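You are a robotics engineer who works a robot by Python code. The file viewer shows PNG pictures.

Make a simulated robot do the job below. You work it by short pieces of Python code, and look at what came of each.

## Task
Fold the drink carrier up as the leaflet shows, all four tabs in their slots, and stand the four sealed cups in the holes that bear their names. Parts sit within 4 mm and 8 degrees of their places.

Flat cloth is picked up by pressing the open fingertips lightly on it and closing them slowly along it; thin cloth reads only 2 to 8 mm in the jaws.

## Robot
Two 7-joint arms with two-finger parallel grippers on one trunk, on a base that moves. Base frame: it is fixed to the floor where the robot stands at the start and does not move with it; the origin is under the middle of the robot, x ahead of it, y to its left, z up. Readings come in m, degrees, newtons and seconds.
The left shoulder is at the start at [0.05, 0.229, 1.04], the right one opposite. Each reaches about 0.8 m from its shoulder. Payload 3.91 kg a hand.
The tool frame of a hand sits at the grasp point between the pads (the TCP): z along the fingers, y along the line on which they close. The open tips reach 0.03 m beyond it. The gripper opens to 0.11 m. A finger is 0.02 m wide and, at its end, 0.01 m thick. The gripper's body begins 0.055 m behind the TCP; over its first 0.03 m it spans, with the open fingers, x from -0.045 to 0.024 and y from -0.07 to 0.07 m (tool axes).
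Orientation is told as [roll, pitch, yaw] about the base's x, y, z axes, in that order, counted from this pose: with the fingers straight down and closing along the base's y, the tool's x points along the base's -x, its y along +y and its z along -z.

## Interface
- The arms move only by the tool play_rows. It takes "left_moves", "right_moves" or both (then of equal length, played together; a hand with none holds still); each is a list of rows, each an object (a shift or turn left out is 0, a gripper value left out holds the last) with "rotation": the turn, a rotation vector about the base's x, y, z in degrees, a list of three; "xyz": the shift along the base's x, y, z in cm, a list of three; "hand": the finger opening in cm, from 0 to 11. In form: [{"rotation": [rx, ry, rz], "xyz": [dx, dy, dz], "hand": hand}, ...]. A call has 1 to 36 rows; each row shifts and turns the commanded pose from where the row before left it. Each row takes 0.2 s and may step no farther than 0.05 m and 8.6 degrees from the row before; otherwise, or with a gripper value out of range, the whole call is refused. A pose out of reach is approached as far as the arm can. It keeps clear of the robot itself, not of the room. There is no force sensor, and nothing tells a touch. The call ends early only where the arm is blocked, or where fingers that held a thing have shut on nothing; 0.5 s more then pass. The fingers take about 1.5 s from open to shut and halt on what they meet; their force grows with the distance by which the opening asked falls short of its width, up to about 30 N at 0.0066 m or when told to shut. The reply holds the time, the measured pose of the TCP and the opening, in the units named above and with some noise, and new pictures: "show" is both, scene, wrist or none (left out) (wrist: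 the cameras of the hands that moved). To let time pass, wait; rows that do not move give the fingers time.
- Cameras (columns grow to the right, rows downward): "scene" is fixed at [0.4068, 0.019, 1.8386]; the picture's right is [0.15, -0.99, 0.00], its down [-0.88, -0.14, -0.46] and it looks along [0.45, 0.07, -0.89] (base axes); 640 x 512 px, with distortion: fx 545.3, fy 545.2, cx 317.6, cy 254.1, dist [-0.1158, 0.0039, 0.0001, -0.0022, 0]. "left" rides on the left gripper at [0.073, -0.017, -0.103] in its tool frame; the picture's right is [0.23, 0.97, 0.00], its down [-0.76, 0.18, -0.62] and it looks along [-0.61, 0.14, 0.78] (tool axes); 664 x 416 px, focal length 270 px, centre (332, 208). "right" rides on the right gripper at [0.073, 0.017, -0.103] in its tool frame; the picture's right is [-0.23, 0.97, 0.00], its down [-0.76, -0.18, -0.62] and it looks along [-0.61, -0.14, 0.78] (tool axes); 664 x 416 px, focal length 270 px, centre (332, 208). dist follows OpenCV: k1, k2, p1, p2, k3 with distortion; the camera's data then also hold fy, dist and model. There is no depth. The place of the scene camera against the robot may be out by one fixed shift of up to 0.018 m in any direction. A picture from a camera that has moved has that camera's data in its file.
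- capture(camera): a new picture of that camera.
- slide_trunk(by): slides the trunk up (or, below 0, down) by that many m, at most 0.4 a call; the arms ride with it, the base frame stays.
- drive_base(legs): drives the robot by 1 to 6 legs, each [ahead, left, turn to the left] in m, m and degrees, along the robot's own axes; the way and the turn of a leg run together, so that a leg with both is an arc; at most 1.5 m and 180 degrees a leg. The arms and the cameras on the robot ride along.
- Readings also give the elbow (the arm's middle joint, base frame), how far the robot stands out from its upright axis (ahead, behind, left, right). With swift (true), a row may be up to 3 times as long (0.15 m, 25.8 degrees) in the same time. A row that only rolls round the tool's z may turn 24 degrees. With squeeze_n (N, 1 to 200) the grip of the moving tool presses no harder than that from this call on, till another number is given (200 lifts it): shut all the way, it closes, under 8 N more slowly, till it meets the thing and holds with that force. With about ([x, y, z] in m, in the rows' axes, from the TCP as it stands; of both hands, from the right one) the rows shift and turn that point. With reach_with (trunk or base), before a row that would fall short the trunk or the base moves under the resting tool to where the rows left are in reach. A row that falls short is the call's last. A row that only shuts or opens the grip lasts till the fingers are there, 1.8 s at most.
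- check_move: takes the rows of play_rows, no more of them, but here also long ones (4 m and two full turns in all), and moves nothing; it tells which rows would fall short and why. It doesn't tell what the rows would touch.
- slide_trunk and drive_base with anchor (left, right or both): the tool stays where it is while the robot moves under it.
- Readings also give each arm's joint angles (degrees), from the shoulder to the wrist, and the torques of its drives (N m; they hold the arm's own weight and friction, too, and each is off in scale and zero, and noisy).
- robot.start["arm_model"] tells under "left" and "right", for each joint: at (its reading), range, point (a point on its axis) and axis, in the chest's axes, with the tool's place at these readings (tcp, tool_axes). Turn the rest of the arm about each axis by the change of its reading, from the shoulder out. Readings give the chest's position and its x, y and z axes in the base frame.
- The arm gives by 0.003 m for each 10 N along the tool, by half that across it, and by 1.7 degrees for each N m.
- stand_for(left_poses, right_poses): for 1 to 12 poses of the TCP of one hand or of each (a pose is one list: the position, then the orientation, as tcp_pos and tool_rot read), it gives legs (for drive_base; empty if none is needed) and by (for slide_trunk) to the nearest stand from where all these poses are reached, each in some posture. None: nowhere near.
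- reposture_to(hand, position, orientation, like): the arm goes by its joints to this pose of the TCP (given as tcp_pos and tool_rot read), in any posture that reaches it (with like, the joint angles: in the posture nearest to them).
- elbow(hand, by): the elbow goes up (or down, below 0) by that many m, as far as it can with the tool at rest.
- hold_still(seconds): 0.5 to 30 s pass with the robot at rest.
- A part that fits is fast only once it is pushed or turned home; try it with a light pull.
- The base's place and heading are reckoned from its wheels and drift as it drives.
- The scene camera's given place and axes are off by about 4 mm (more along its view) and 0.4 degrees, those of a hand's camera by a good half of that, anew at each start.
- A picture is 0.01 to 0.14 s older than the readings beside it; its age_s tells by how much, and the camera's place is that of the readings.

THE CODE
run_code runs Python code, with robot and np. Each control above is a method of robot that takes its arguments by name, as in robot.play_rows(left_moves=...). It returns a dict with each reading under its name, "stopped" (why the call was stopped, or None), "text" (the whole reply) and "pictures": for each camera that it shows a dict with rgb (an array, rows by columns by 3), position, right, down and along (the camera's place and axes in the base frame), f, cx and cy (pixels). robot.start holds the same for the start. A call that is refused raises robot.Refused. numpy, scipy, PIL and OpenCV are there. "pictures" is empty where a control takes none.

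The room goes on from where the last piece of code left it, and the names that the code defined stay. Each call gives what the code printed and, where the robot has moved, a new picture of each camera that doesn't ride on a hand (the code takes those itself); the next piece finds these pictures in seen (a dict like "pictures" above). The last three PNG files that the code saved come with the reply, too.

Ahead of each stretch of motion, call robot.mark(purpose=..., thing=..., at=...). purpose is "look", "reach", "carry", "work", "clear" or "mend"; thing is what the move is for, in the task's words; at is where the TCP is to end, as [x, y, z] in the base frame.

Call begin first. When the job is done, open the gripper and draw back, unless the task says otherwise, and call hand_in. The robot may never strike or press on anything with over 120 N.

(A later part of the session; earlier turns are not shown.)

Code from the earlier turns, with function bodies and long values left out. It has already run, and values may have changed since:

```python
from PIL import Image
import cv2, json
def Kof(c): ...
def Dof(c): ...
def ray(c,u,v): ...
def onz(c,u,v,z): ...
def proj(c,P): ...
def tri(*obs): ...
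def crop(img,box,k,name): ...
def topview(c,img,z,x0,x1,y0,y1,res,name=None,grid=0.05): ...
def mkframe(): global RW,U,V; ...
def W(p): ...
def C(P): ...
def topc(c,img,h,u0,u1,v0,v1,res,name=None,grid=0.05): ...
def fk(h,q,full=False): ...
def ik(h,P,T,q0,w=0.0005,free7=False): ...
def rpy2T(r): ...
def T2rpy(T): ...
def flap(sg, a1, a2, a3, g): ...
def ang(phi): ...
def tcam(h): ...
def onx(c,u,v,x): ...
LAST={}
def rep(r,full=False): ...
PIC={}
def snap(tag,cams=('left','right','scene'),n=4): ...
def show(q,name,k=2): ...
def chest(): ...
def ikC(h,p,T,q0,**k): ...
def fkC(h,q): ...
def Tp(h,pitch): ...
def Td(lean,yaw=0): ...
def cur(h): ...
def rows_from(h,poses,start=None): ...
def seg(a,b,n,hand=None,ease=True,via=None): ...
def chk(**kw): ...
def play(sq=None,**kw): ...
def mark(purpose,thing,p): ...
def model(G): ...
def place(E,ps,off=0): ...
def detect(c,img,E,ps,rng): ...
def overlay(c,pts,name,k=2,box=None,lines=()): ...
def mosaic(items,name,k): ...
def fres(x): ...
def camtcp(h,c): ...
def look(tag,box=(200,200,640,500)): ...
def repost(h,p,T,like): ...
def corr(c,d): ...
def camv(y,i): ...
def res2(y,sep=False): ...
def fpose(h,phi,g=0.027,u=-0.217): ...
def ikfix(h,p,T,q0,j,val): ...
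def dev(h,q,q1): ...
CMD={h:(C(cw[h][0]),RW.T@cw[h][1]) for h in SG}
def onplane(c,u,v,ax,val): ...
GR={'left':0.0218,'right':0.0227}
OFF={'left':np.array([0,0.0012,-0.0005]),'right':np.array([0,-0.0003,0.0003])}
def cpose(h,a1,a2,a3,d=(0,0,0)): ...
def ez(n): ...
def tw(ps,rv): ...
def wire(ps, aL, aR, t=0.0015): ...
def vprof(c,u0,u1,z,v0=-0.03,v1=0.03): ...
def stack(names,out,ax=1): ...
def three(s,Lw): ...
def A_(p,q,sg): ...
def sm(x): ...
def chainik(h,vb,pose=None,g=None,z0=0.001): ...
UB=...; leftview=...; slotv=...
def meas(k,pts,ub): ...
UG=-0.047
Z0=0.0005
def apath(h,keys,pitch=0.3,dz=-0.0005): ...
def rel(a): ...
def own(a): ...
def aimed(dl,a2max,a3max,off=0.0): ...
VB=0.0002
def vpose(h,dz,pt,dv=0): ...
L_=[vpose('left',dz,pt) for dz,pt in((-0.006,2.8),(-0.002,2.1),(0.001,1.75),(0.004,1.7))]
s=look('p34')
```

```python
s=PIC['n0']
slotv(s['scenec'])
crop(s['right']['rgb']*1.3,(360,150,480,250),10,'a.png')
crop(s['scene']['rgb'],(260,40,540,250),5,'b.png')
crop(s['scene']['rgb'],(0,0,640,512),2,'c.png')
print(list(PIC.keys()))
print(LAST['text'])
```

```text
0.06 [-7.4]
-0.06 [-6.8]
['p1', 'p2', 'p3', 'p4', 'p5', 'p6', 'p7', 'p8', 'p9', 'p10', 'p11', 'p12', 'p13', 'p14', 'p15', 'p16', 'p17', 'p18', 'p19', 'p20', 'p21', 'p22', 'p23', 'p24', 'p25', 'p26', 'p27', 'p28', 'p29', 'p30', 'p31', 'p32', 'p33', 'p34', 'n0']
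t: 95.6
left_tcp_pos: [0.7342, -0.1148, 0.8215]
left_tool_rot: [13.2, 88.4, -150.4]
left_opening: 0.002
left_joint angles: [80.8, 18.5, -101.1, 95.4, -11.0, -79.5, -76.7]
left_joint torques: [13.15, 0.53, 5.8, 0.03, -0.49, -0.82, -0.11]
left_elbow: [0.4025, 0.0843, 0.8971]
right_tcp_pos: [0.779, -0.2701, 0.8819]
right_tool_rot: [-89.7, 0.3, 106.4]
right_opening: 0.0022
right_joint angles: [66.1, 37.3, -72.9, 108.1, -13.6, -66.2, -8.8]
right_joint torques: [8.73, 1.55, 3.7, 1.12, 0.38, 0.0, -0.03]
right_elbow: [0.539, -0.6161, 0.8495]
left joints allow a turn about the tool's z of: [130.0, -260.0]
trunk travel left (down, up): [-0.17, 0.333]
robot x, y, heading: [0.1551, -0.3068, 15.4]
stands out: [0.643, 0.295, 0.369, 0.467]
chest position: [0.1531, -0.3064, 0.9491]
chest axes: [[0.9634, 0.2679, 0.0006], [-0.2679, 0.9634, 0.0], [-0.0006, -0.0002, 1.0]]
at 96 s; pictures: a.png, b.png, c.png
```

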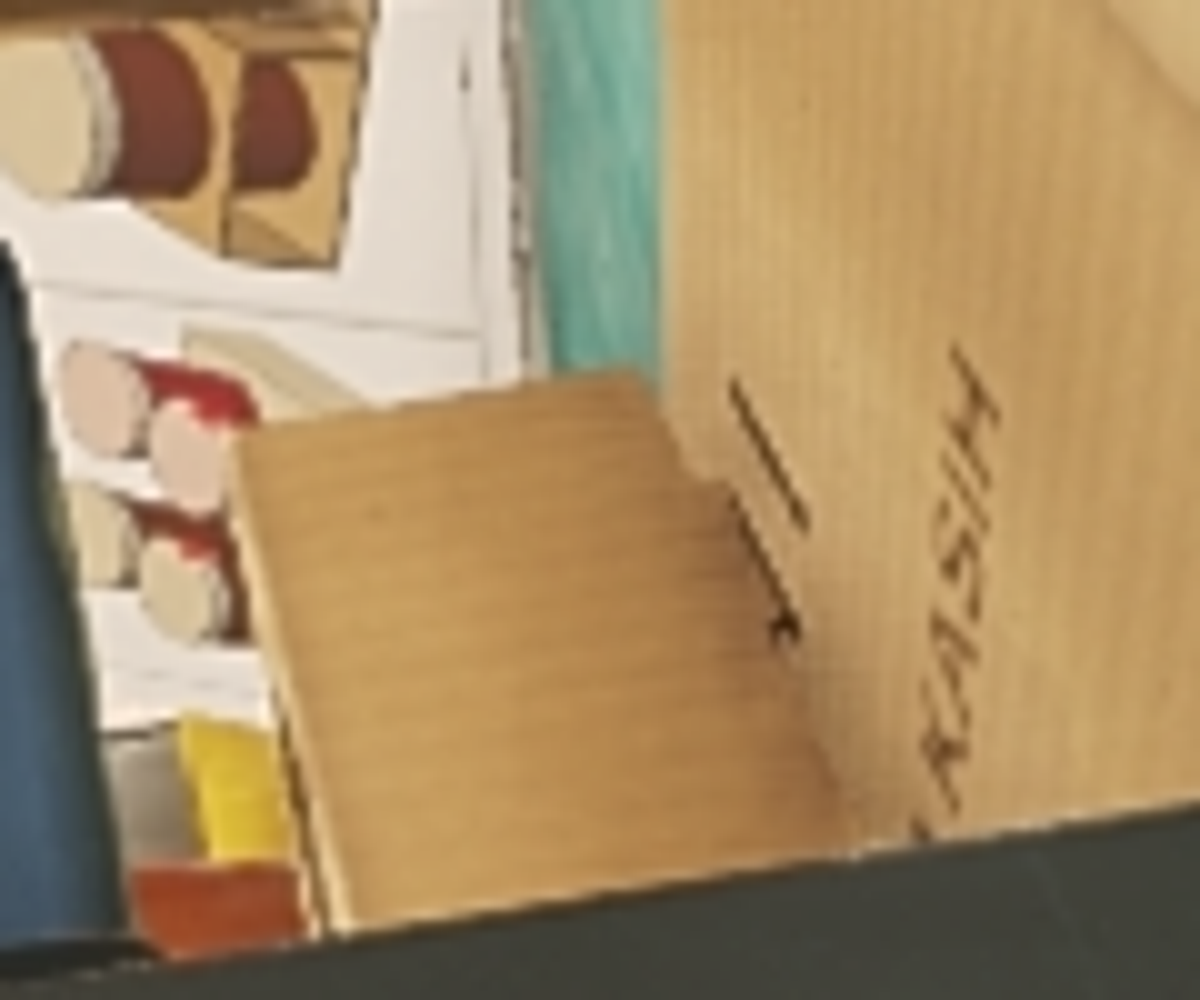

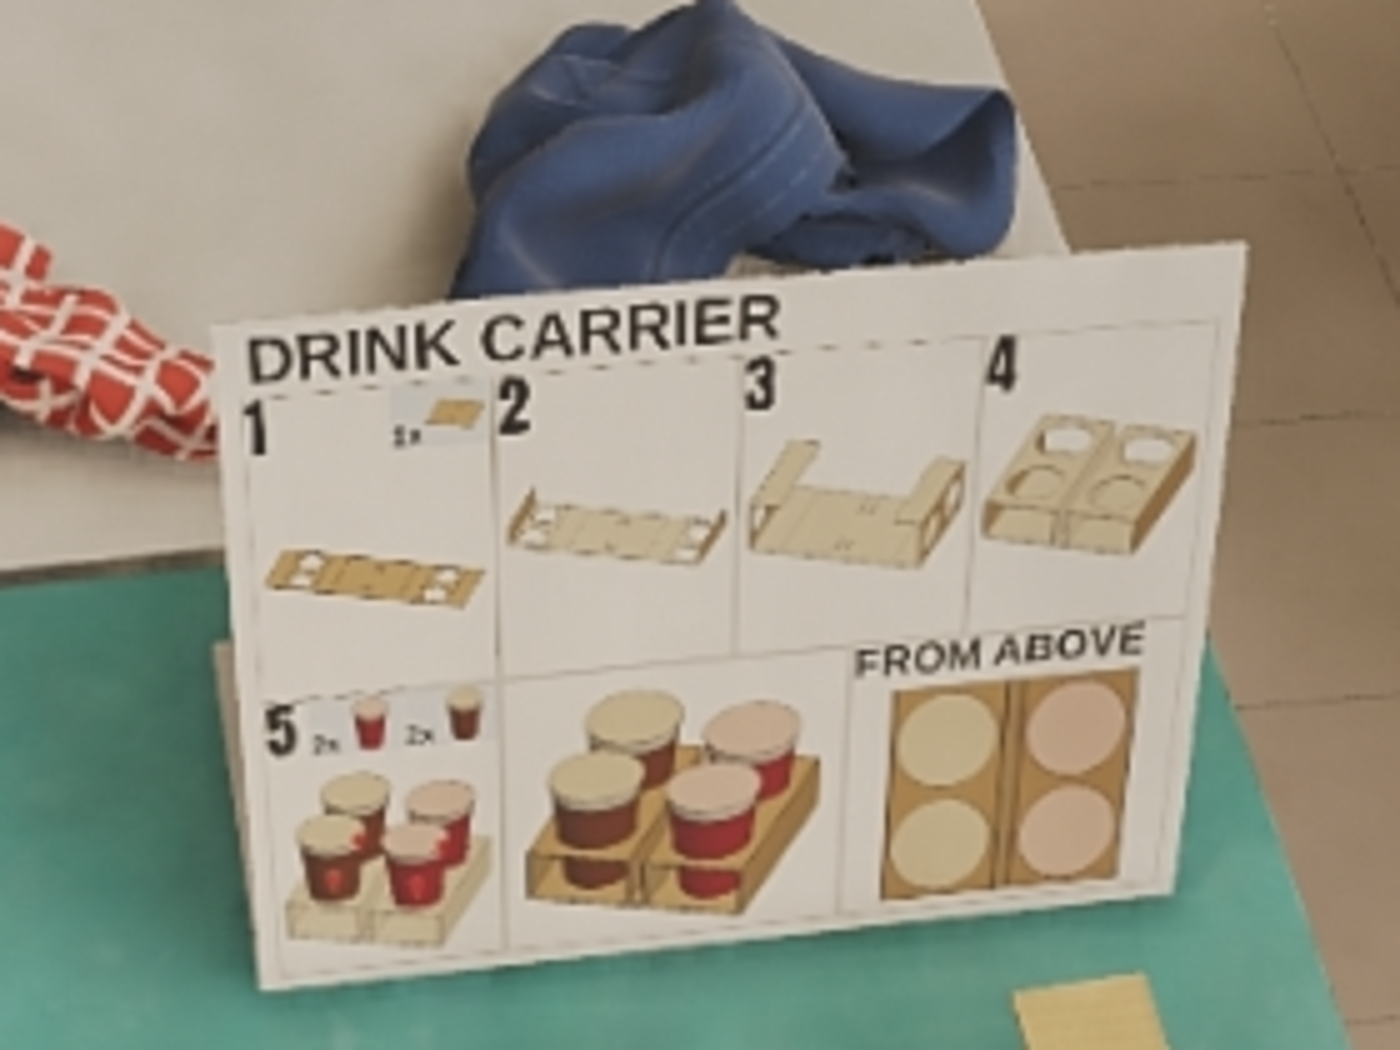

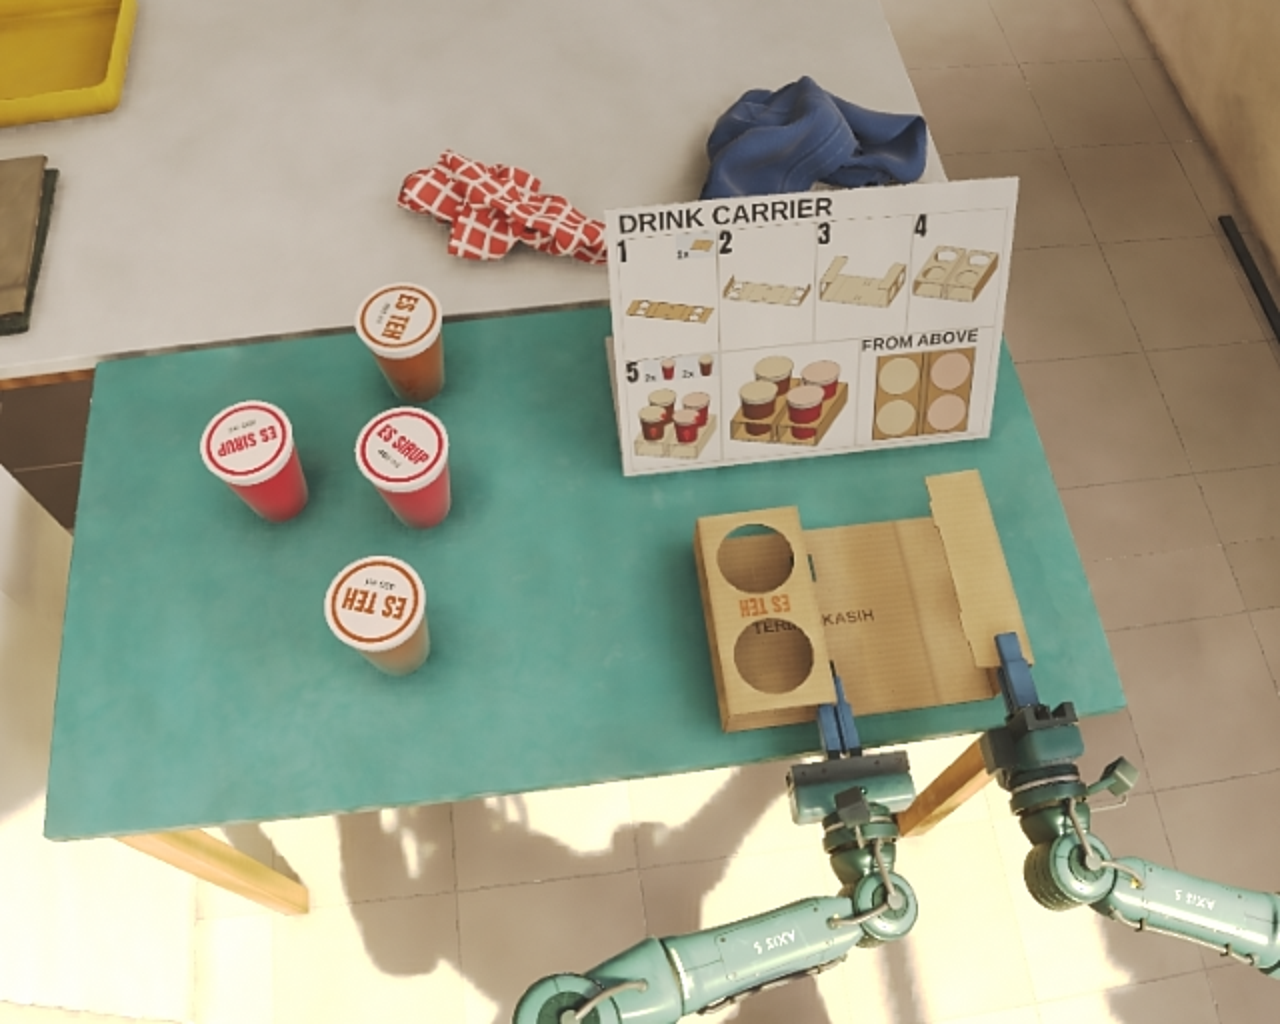

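```python
VB=0.0015
g=vpose('left',-0.0025,1.9)
mark('work','left tabs into their slots',g[0])
pl=seg(CMD['left'],vpose('left',0.0035,1.7),2)+seg(vpose('left',0.0035,1.7),g,4)
play(left=pl)
s=look('n1');slotv(s['scenec']);leftview(s,0.001)
```

```text
t 97.0 stopped None
left C [-0.0476  0.0117  0.0402] [13.2, 88.4, -150.3] open 0.002 q [80.5, 18.6, -101.2, 95.3, -11.3, -79.4, -76.5] tq [8.91, 1.05, 3.37, -0.88, 0.58, -0.33, -0.08]
right C [-0.0481 -0.1511  0.101 ] [-89.7, 0.2, 106.4] open 0.0022 q [66.0, 37.3, -72.9, 108.0, -13.6, -66.1, -8.7] tq [9.07, 1.11, 3.74, 1.19, 0.25, 0.0, -0.06]
base [0.1551, -0.3068, 15.4] [0.1526, -0.3065, 0.9494]
left err mm [-0.6  0.   6.5] deg [-0.4 -0.3 -0. ]
left camtcp [-0.0474  0.0103  0.0391] err [-0.4 -1.4  5.4] [-0.2  -0.41 -0.2 ]
right camtcp [-0.0465 -0.1505  0.1024] err [0.5 0.9 3.8] [-0.29 -0.39  0.12]
0.06 [-6.3]
-0.06 [-5.7]
[89.6628 88.7248 91.4143] [ 0.8078 86.1587 93.3242]
at 97 s; pictures: scene, a.png, b.png, c.png
```

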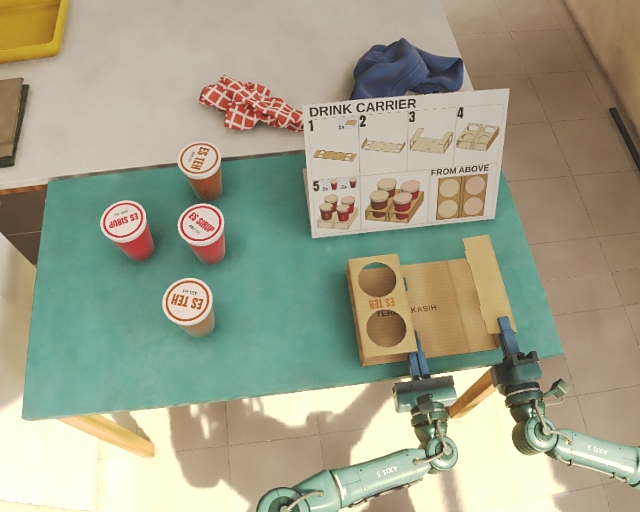

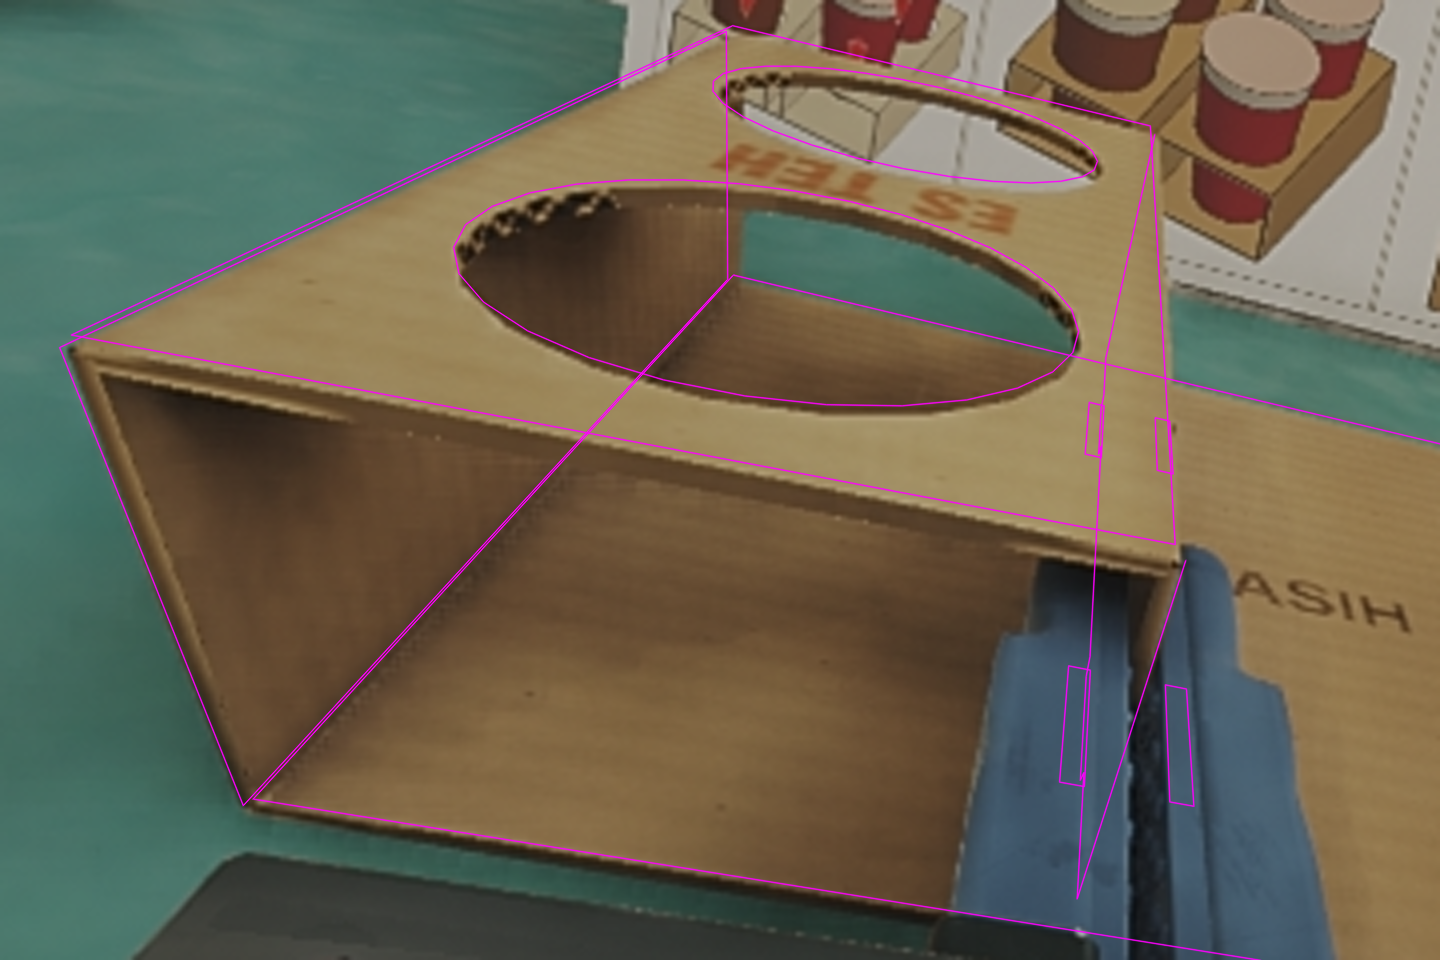

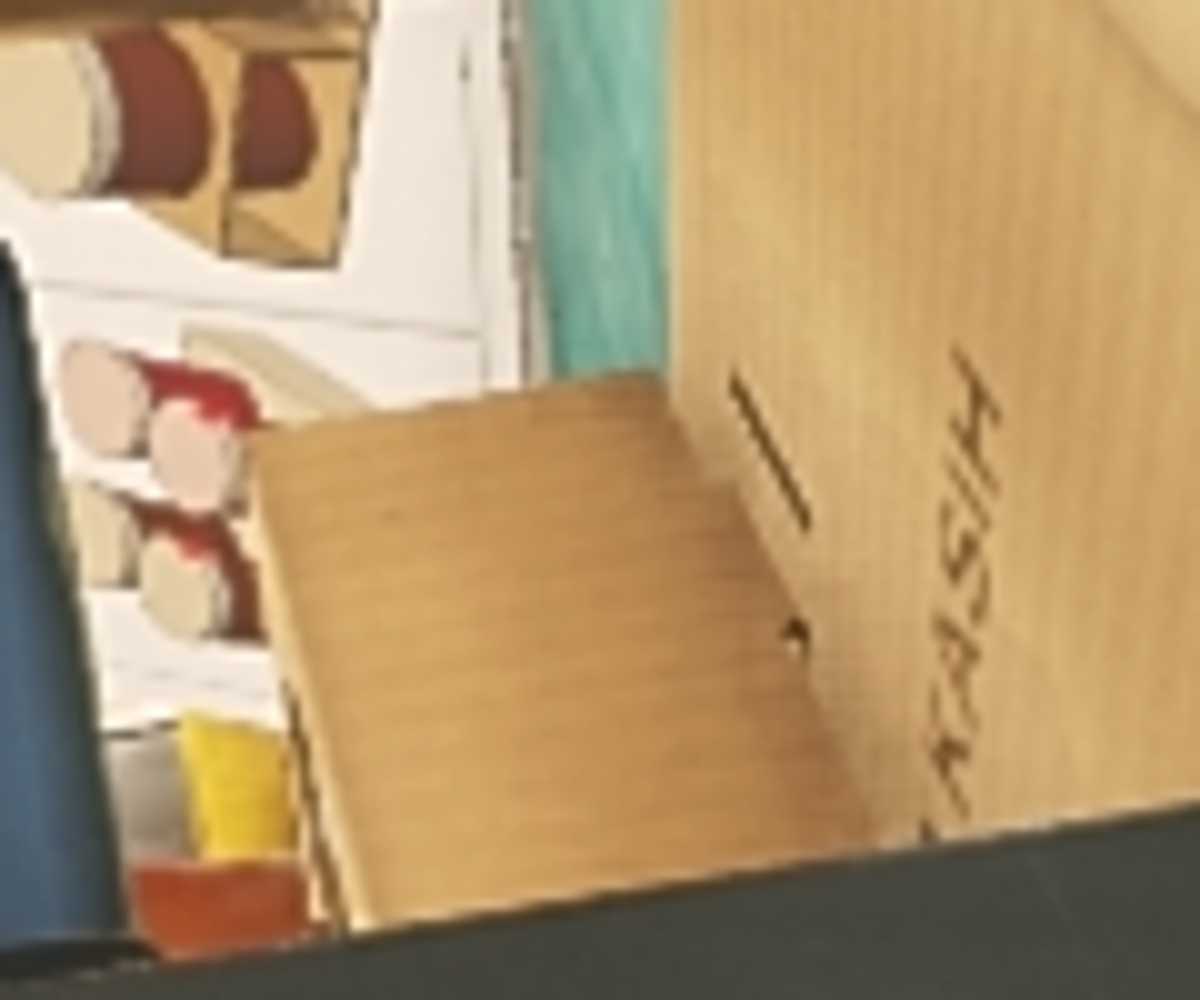

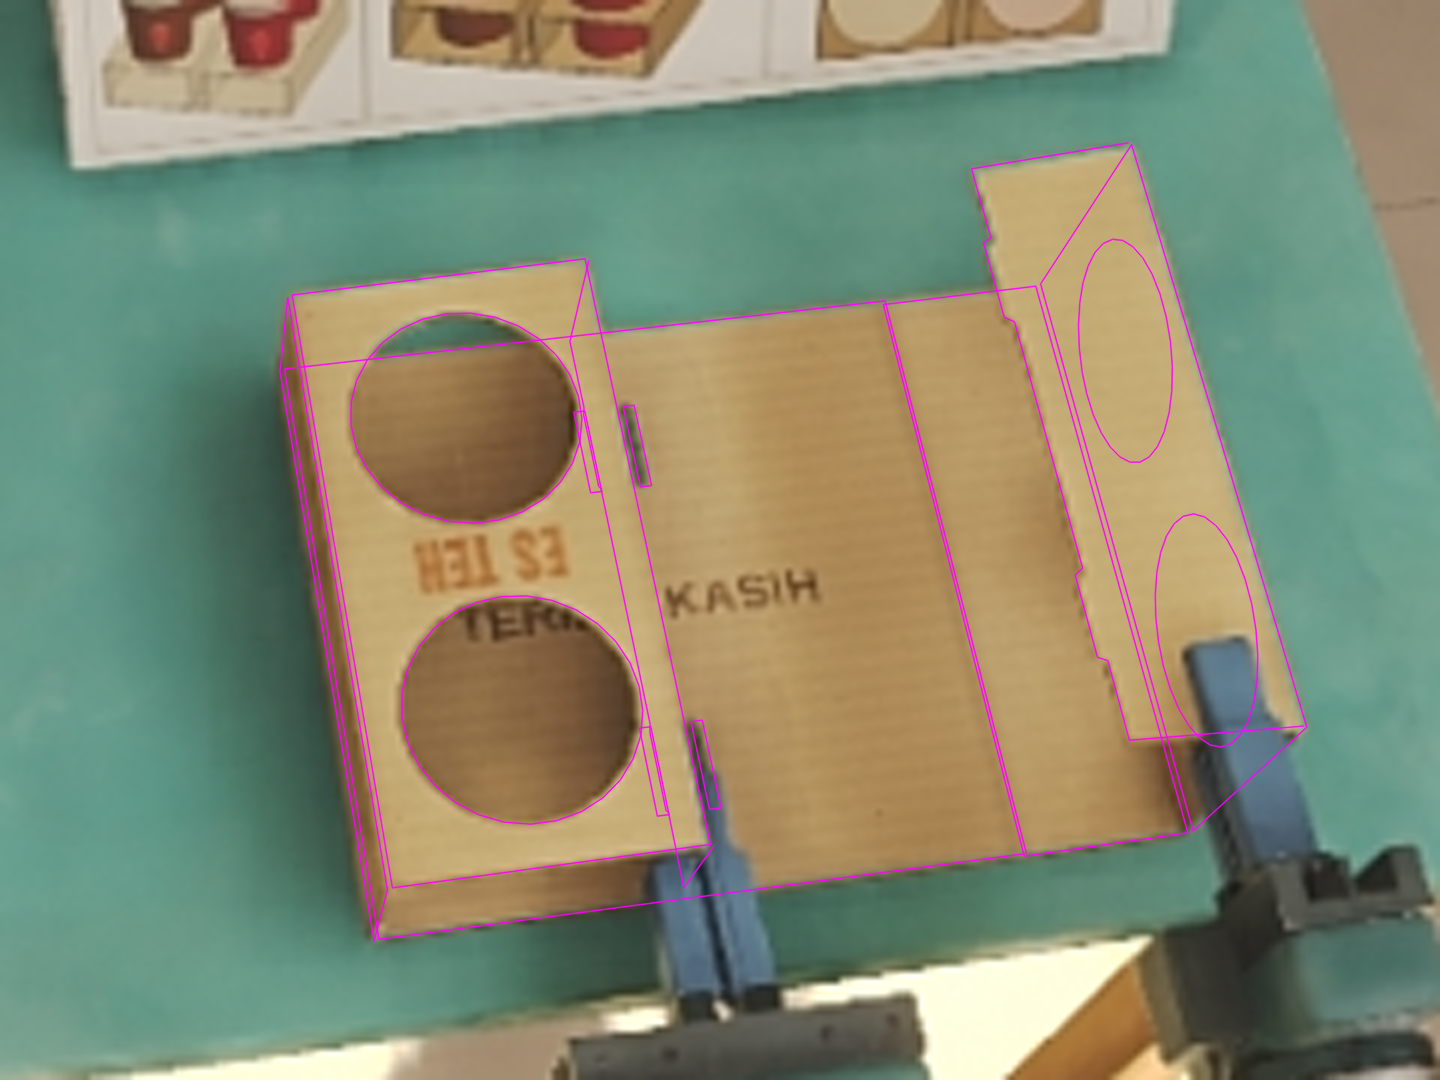

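```python
tags=['p25','p26','p27','p28','p29','p30','p31','p32','p33','p34','n0','n1']
ims=[]
for t in tags:
    s=PIC[t]
    p,T=camtcp('left',s['left']);pr,Tr=camtcp('right',s['right'])
    fl=np.degrees(np.arctan2(T[1,0],T[2,0]))
    pit=np.degrees(np.arcsin(-T[2,2]));yw=np.degrees(np.arctan2(T[1,2],T[0,2]))
    print(t,'L',p.round(4),'roll %.2f pitch %.2f yaw %.2f'%(fl,pit,yw),'cmd',s['cmd']['left'][0].round(4),'R',pr.round(4),s['cmd']['right'][0].round(4))
    slotv(s['scenec'])
    im=np.clip(s['right']['rgb'][165:240,400:470]*1.3,0,255).astype(np.uint8)
    im=cv2.resize(im,None,fx=6,fy=6,interpolation=cv2.INTER_CUBIC);cv2.putText(im,t,(5,25),0,0.9,(255,255,255),2);ims.append(im)
Image.fromarray(np.concatenate([np.concatenate(ims[i*4:i*4+4],1) for i in range(3)],0)).save('a.png')
```

```text
p25 L [-0.0469 -0.0059  0.0503] roll 8.60 pitch 0.41 yaw -0.22 cmd [-0.047  -0.0049  0.0503] R [-0.0471 -0.1855  0.1039] [-0.047  -0.1855  0.1035]
0.06 [-26.4]
-0.06 [-25.1]
p26 L [-0.0469 -0.0057  0.0504] roll 8.55 pitch 0.34 yaw -0.13 cmd [-0.047  -0.0049  0.0503] R [-0.0467 -0.1633  0.1015] [-0.047  -0.1636  0.1001]
0.06 [4.4]
-0.06 [-23.5]
p27 L [-0.0477  0.1085  0.1022] roll 56.16 pitch 0.25 yaw -0.39 cmd [-0.047   0.1086  0.1028] R [-0.047  -0.1506  0.102 ] [-0.047  -0.1514  0.0986]
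0.06 [-9.3  8.5]
-0.06 [-9.   8.9]
p28 L [-0.0467  0.0116  0.0432] roll 3.06 pitch 0.24 yaw -0.03 cmd [-0.047   0.0125  0.0418] R [-0.0463 -0.1505  0.1025] [-0.047  -0.1514  0.0986]
0.06 [-9.]
-0.06 [-7.9]
p29 L [-0.0473  0.0083  0.0359] roll -0.14 pitch 0.70 yaw 0.00 cmd [-0.047   0.0098  0.0307] R [-0.0463 -0.1507  0.1025] [-0.047  -0.1514  0.0986]
0.06 [-8.8]
-0.06 [-7.6]
p30 L [-0.0482  0.0093  0.0406] roll -0.03 pitch 0.75 yaw 0.01 cmd [-0.047   0.0098  0.0402] R [-0.0464 -0.1502  0.1025] [-0.047  -0.1514  0.0986]
0.06 [-8.2]
-0.06 [-7.7]
p31 L [-0.0471  0.0098  0.0365] roll 0.02 pitch 1.46 yaw 0.18 cmd [-0.047   0.0102  0.0252] R [-0.0464 -0.1506  0.1025] [-0.047  -0.1514  0.0986]
0.06 [-7.5]
-0.06 [-6.7]
p32 L [-0.0464  0.0089  0.0404] roll 0.09 pitch 1.60 yaw -0.14 cmd [-0.047   0.0102  0.0402] R [-0.0465 -0.1504  0.1025] [-0.047  -0.1514  0.0986]
0.06 [-8.1]
-0.06 [-7.4]
p33 L [-0.0473  0.0086  0.0396] roll 0.42 pitch 1.50 yaw -0.03 cmd [-0.047   0.0104  0.0242] R [-0.0464 -0.1508  0.1024] [-0.047  -0.1514  0.0986]
0.06 [-7.4]
-0.06 [-6.8]
p34 L [-0.0484  0.009   0.0422] roll 0.32 pitch 1.48 yaw -0.06 cmd [-0.047   0.0104  0.0402] R [-0.0465 -0.1505  0.1024] [-0.047  -0.1514  0.0986]
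0.06 [-7.4]
-0.06 [-6.8]
n0 L [-0.0484  0.009   0.0422] roll 0.32 pitch 1.48 yaw -0.06 cmd [-0.047   0.0104  0.0402] R [-0.0465 -0.1505  0.1024] [-0.047  -0.1514  0.0986]
0.06 [-7.4]
-0.06 [-6.8]
n1 L [-0.0474  0.0103  0.0391] roll 0.20 pitch 1.49 yaw -0.01 cmd [-0.047   0.0117  0.0337] R [-0.0465 -0.1505  0.1024] [-0.047  -0.1514  0.0986]
0.06 [-6.3]
-0.06 [-5.7]
at 97 s; pictures: a.png
```

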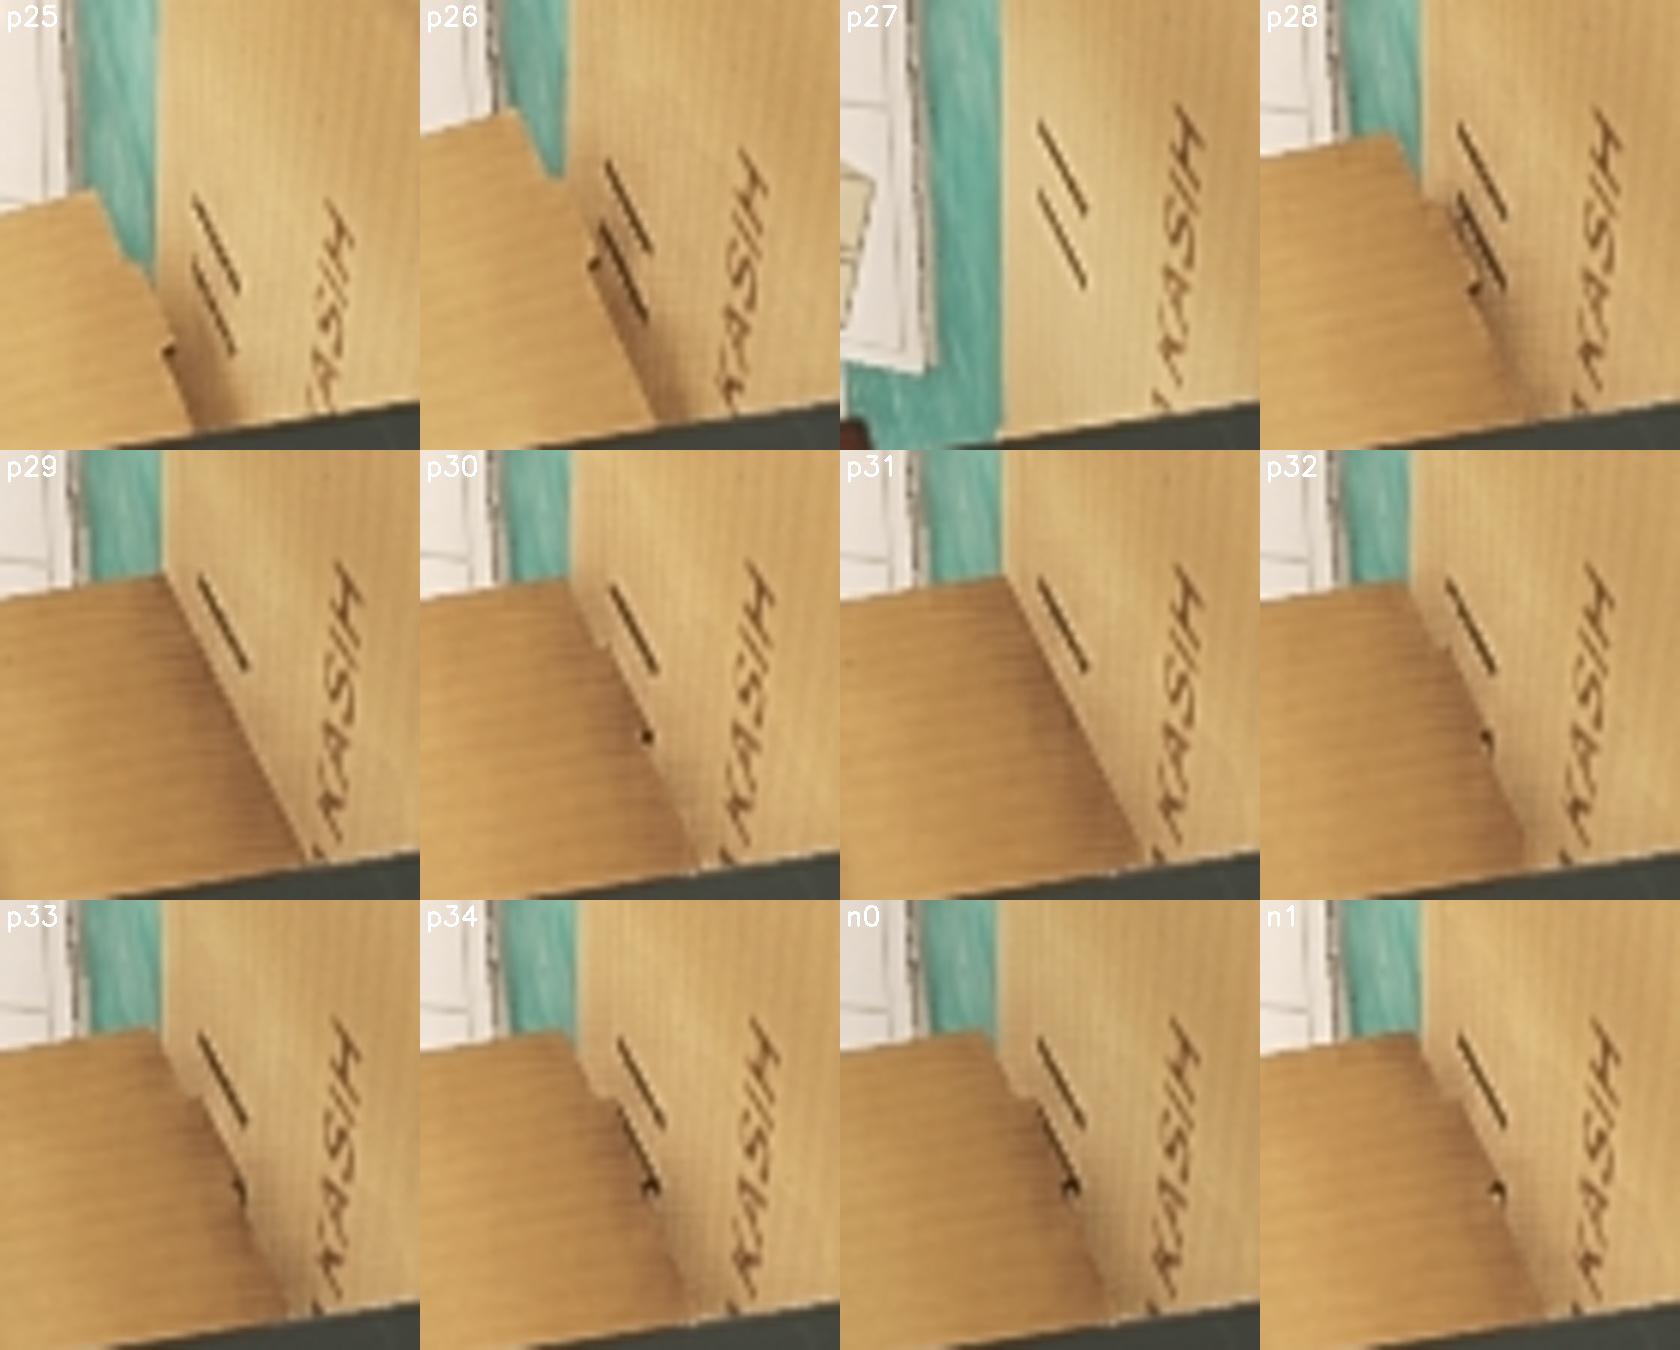

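```python
from scipy.optimize import least_squares
from scipy.ndimage import map_coordinates, gaussian_filter
def patch(c,u0,u1,v0,v1,z,d=(0,0),n=0.001,sig=0.7):
    U,V=np.meshgrid(np.arange(u0,u1,n)+d[0],np.arange(v0,v1,n)+d[1],indexing='ij')
    P=W(np.c_[U.ravel(),V.ravel(),np.full(U.size,z)]);q=proj(c,P)
    if '_g' not in c: c['_g']=gaussian_filter(c['rgb'].astype(float)[...,1],sig)
    x=map_coordinates(c['_g'],[q[:,1],q[:,0]],order=3,prefilter=False);x=x-x.mean();return x/x.std()
def reg(c0,c1,box,z):
    a=patch(c0,*box,z);r=least_squares(lambda d:patch(c1,*box,z,d=d*1e-3)-a,[0.01,0.01],diff_step=None,x_scale=1);return r.x
ref=PIC['p31']['scenec']
for t in tags[3:]:
    c=PIC[t]['scenec'];p,T=camtcp('left',PIC[t]['left'])
    b=reg(ref,c,(0.045,0.075,-0.068,-0.008),0.0015);d=reg(ref,c,(0.047,0.071,0.025,0.095),0.0595)
    print(t,'base',b.round(2),'deck',d.round(2),'rel',(d-b).round(2),'tcp',(p*1000).round(1))
```

```text
p28 base [ 0.3  -1.07] deck [1.76 2.69] rel [1.46 3.76] tcp [-46.7  11.6  43.2]
p29 base [ 0.43 -0.91] deck [ 0.6  -0.96] rel [ 0.17 -0.05] tcp [-47.3   8.3  35.9]
p30 base [ 0.48 -0.67] deck [ 1.51 -0.93] rel [ 1.04 -0.26] tcp [-48.2   9.3  40.6]
p31 base [0. 0.] deck [0. 0.] rel [ 0. -0.] tcp [-47.1   9.8  36.5]
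p32 base [ 0.68 -0.61] deck [ 1.84 -0.84] rel [ 1.17 -0.23] tcp [-46.4   8.9  40.4]
p33 base [0.14 0.73] deck [ 0.63 -0.27] rel [ 0.49 -1.  ] tcp [-47.3   8.6  39.6]
p34 base [0.24 0.78] deck [ 1.17 -0.11] rel [ 0.93 -0.89] tcp [-48.4   9.   42.2]
n0 base [0.25 0.78] deck [ 1.18 -0.1 ] rel [ 0.93 -0.88] tcp [-48.4   9.   42.2]
n1 base [-0.04  1.47] deck [0.48 1.14] rel [ 0.52 -0.33] tcp [-47.4  10.3  39.1]
at 97 s; pictures: none, as the robot has not moved
```

```python
def lp(a3,dz,pt,dv=0): return tw(cpose('left',90,90,a3,(0,VB+dv,dz)),[0,pt,0.2])
g=lp(91.2,-0.002,1.9)
mark('work','left tabs into their slots',g[0])
pl=seg(CMD['left'],lp(90.4,0,1.7),1)+seg(lp(90.4,0,1.7),lp(91.2,0,1.7),3,ease=False)+seg(lp(91.2,0,1.7),g,2)
play(left=pl)
s=look('n2');slotv(s['scenec']);leftview(s,0.002)
def rel(t):
    c=PIC[t]['scenec'];p,T=camtcp('left',PIC[t]['left'])
    b=reg(ref,c,(0.045,0.075,-0.068,-0.008),0.0015);d=reg(ref,c,(0.047,0.071,0.025,0.095),0.0595)
    print(t,'base',b.round(2),'deck',d.round(2),'rel',(d-b).round(2),'tcp',(p*1000).round(1),'roll',np.degrees(np.arctan2(T[1,0],T[2,0])).round(2))
rel('n2')
```

```text
t 98.3 stopped None
left C [-0.0476  0.0112  0.0402] [-28.8, 88.3, 167.4] open 0.002 q [80.8, 18.5, -101.5, 95.3, -11.2, -79.4, -77.5] tq [9.26, 2.25, 3.4, 0.02, 0.3, -1.13, -0.23]
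right C [-0.0482 -0.1513  0.101 ] [-89.8, 0.2, 106.3] open 0.0022 q [66.0, 37.3, -72.9, 108.1, -13.6, -66.2, -8.7] tq [8.9, 1.38, 3.64, 1.44, 0.33, -0.01, -0.05]
base [0.1551, -0.3069, 15.4] [0.1529, -0.3066, 0.9493]
left err mm [-0.6 -0.9  6. ] deg [-0.4 -0.4 -0.3]
left camtcp [-0.0468  0.0089  0.0386] err [ 0.2 -3.3  4.4] [-0.27 -0.29 -0.36]
right camtcp [-0.0466 -0.1507  0.1024] err [0.4 0.7 3.8] [-0.28 -0.39  0.11]
0.06 [-6.8]
-0.06 [-6.4]
[92.5072 86.0975 92.3349] [ 0.8945 85.3908 93.9991]
n2 base [-0.01  1.44] deck [0.42 0.2 ] rel [ 0.43 -1.24] tcp [-46.8   8.9  38.6] roll -0.94
at 98 s; pictures: scene, a.png, b.png, c.png
```

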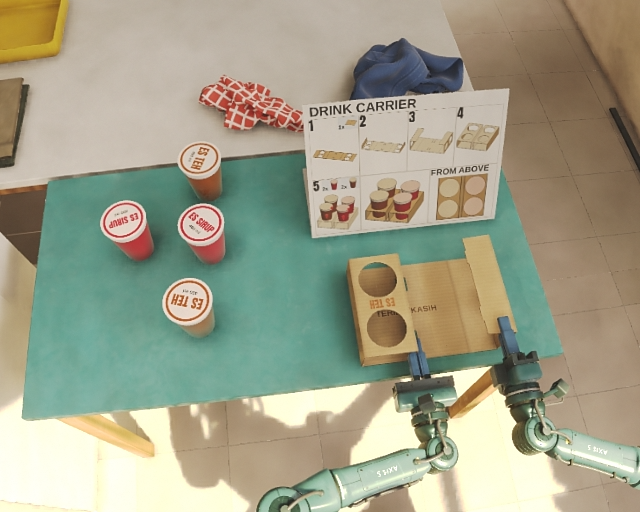

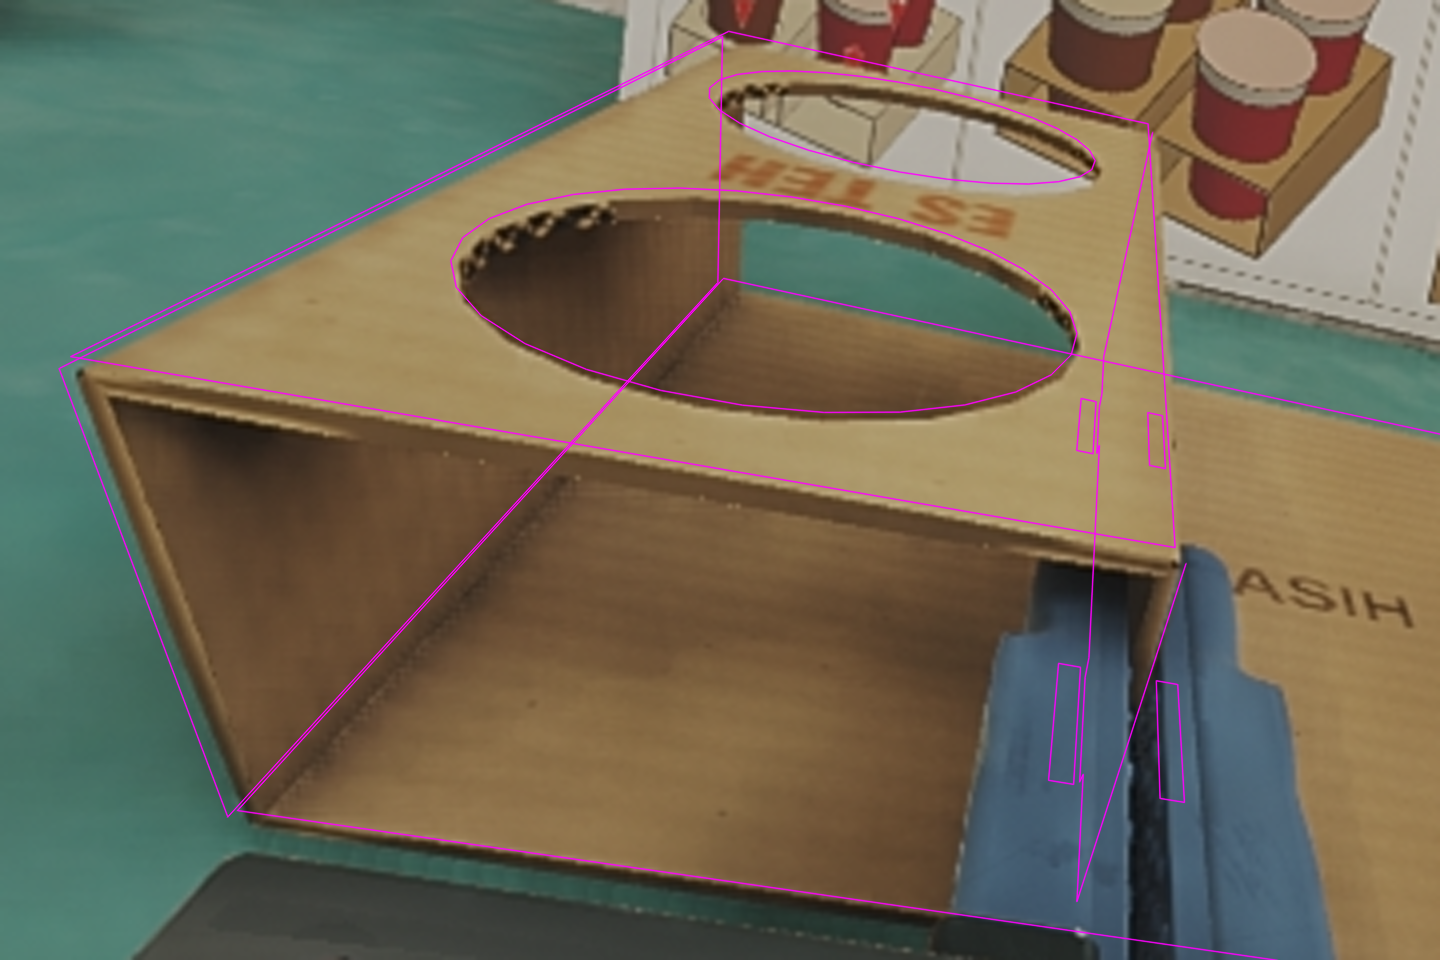

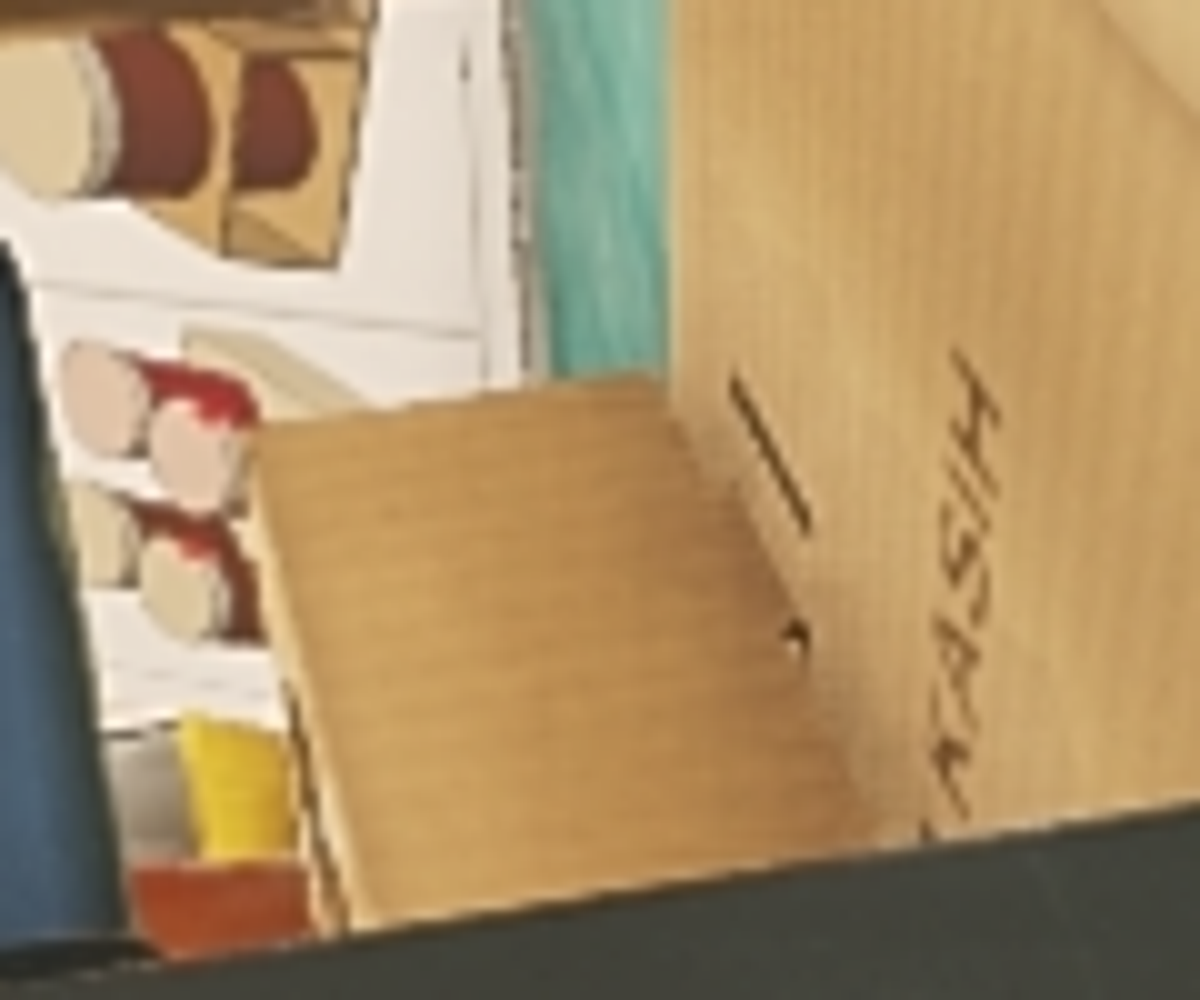

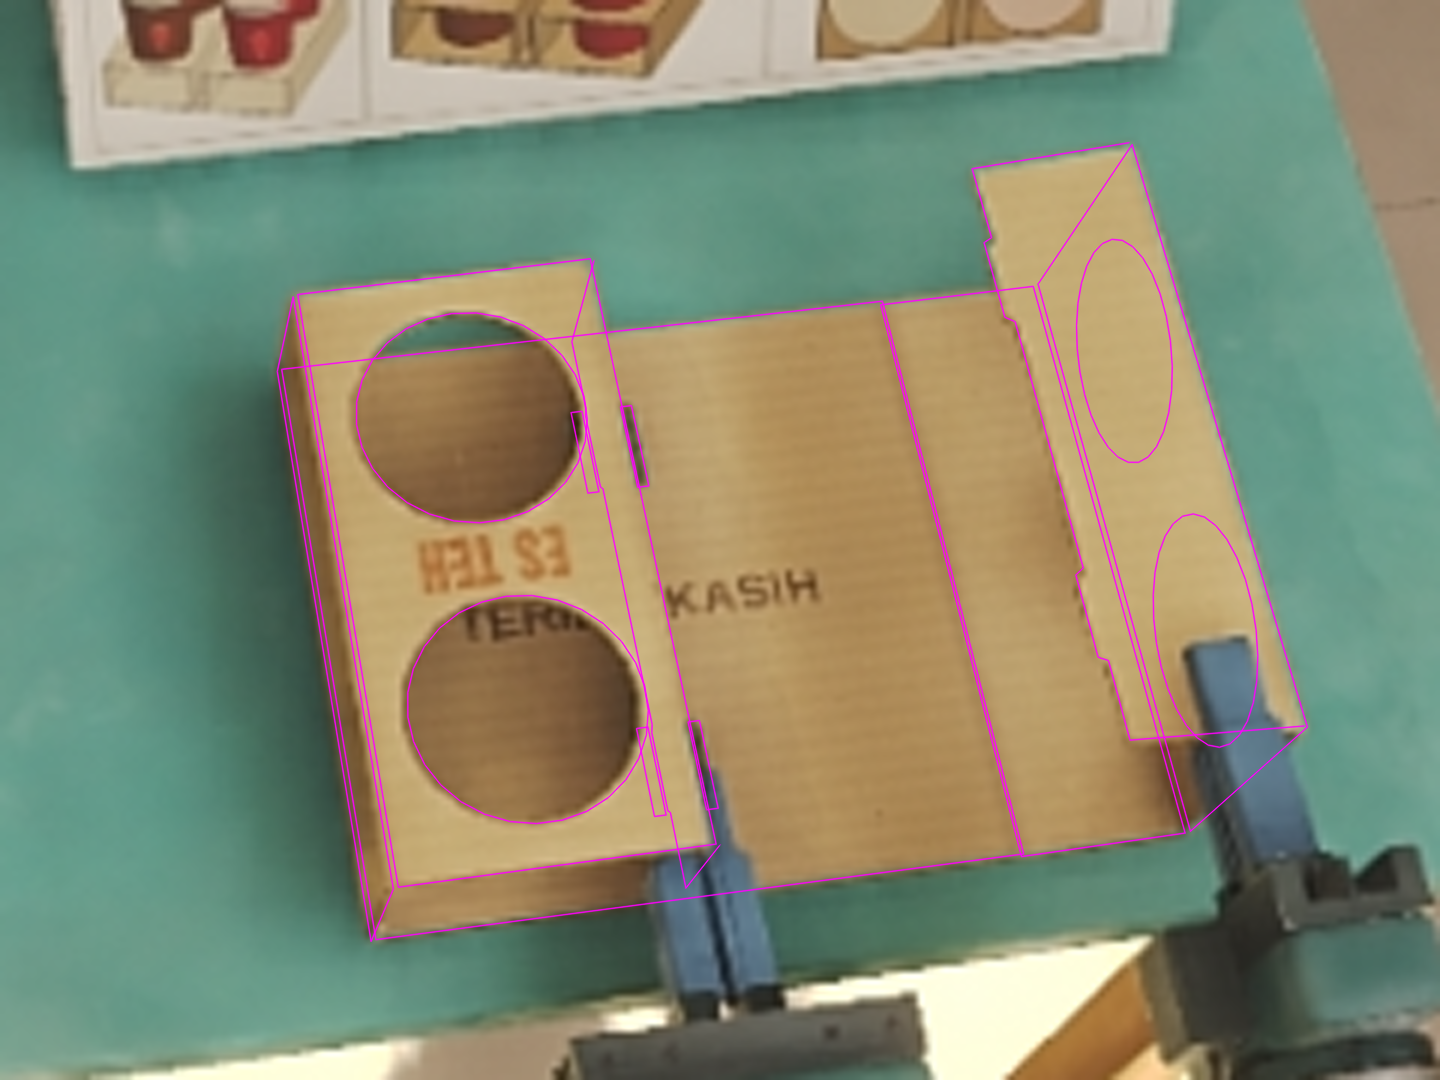

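```python
g=lp(90.3,-0.008,2.9,0.0006)
mark('work','left tabs into their slots',g[0])
play(left=seg(CMD['left'],g,4))
s=look('n3');slotv(s['scenec']);leftview(s,0.0015);rel('n3')
```

```text
t 99.3 stopped None
left C [-0.0477  0.0118  0.0402] [5.9, 88.5, -157.9] open 0.002 q [80.4, 18.6, -101.1, 95.1, -11.4, -79.3, -76.8] tq [3.96, 1.86, 0.48, -1.16, 2.07, 0.05, -0.03]
right C [-0.0482 -0.1513  0.101 ] [-89.8, 0.2, 106.3] open 0.0022 q [66.0, 37.3, -72.9, 107.9, -13.6, -66.0, -8.7] tq [9.25, 0.7, 3.9, 1.82, 0.16, -0.04, -0.08]
base [0.1551, -0.3068, 15.5] [0.1524, -0.3063, 0.9498]
left err mm [-0.7 -0.7 12. ] deg [-0.5 -1.4 -0.3]
left camtcp [-0.0476  0.0105  0.0395] err [-0.6 -1.9 11.3] [-0.35 -1.38 -0.26]
right camtcp [-0.0466 -0.1507  0.1024] err [0.4 0.7 3.8] [-0.29 -0.4   0.11]
0.06 [-6.4]
-0.06 [-6.]
[90.0193 88.1434 91.7972] [ 0.8626 85.7063 93.7259]
n3 base [-0.08  1.55] deck [0.43 0.82] rel [ 0.51 -0.73] tcp [-47.6  10.5  39.5] roll 0.04
at 99 s; pictures: scene, a.png, b.png, c.png
```

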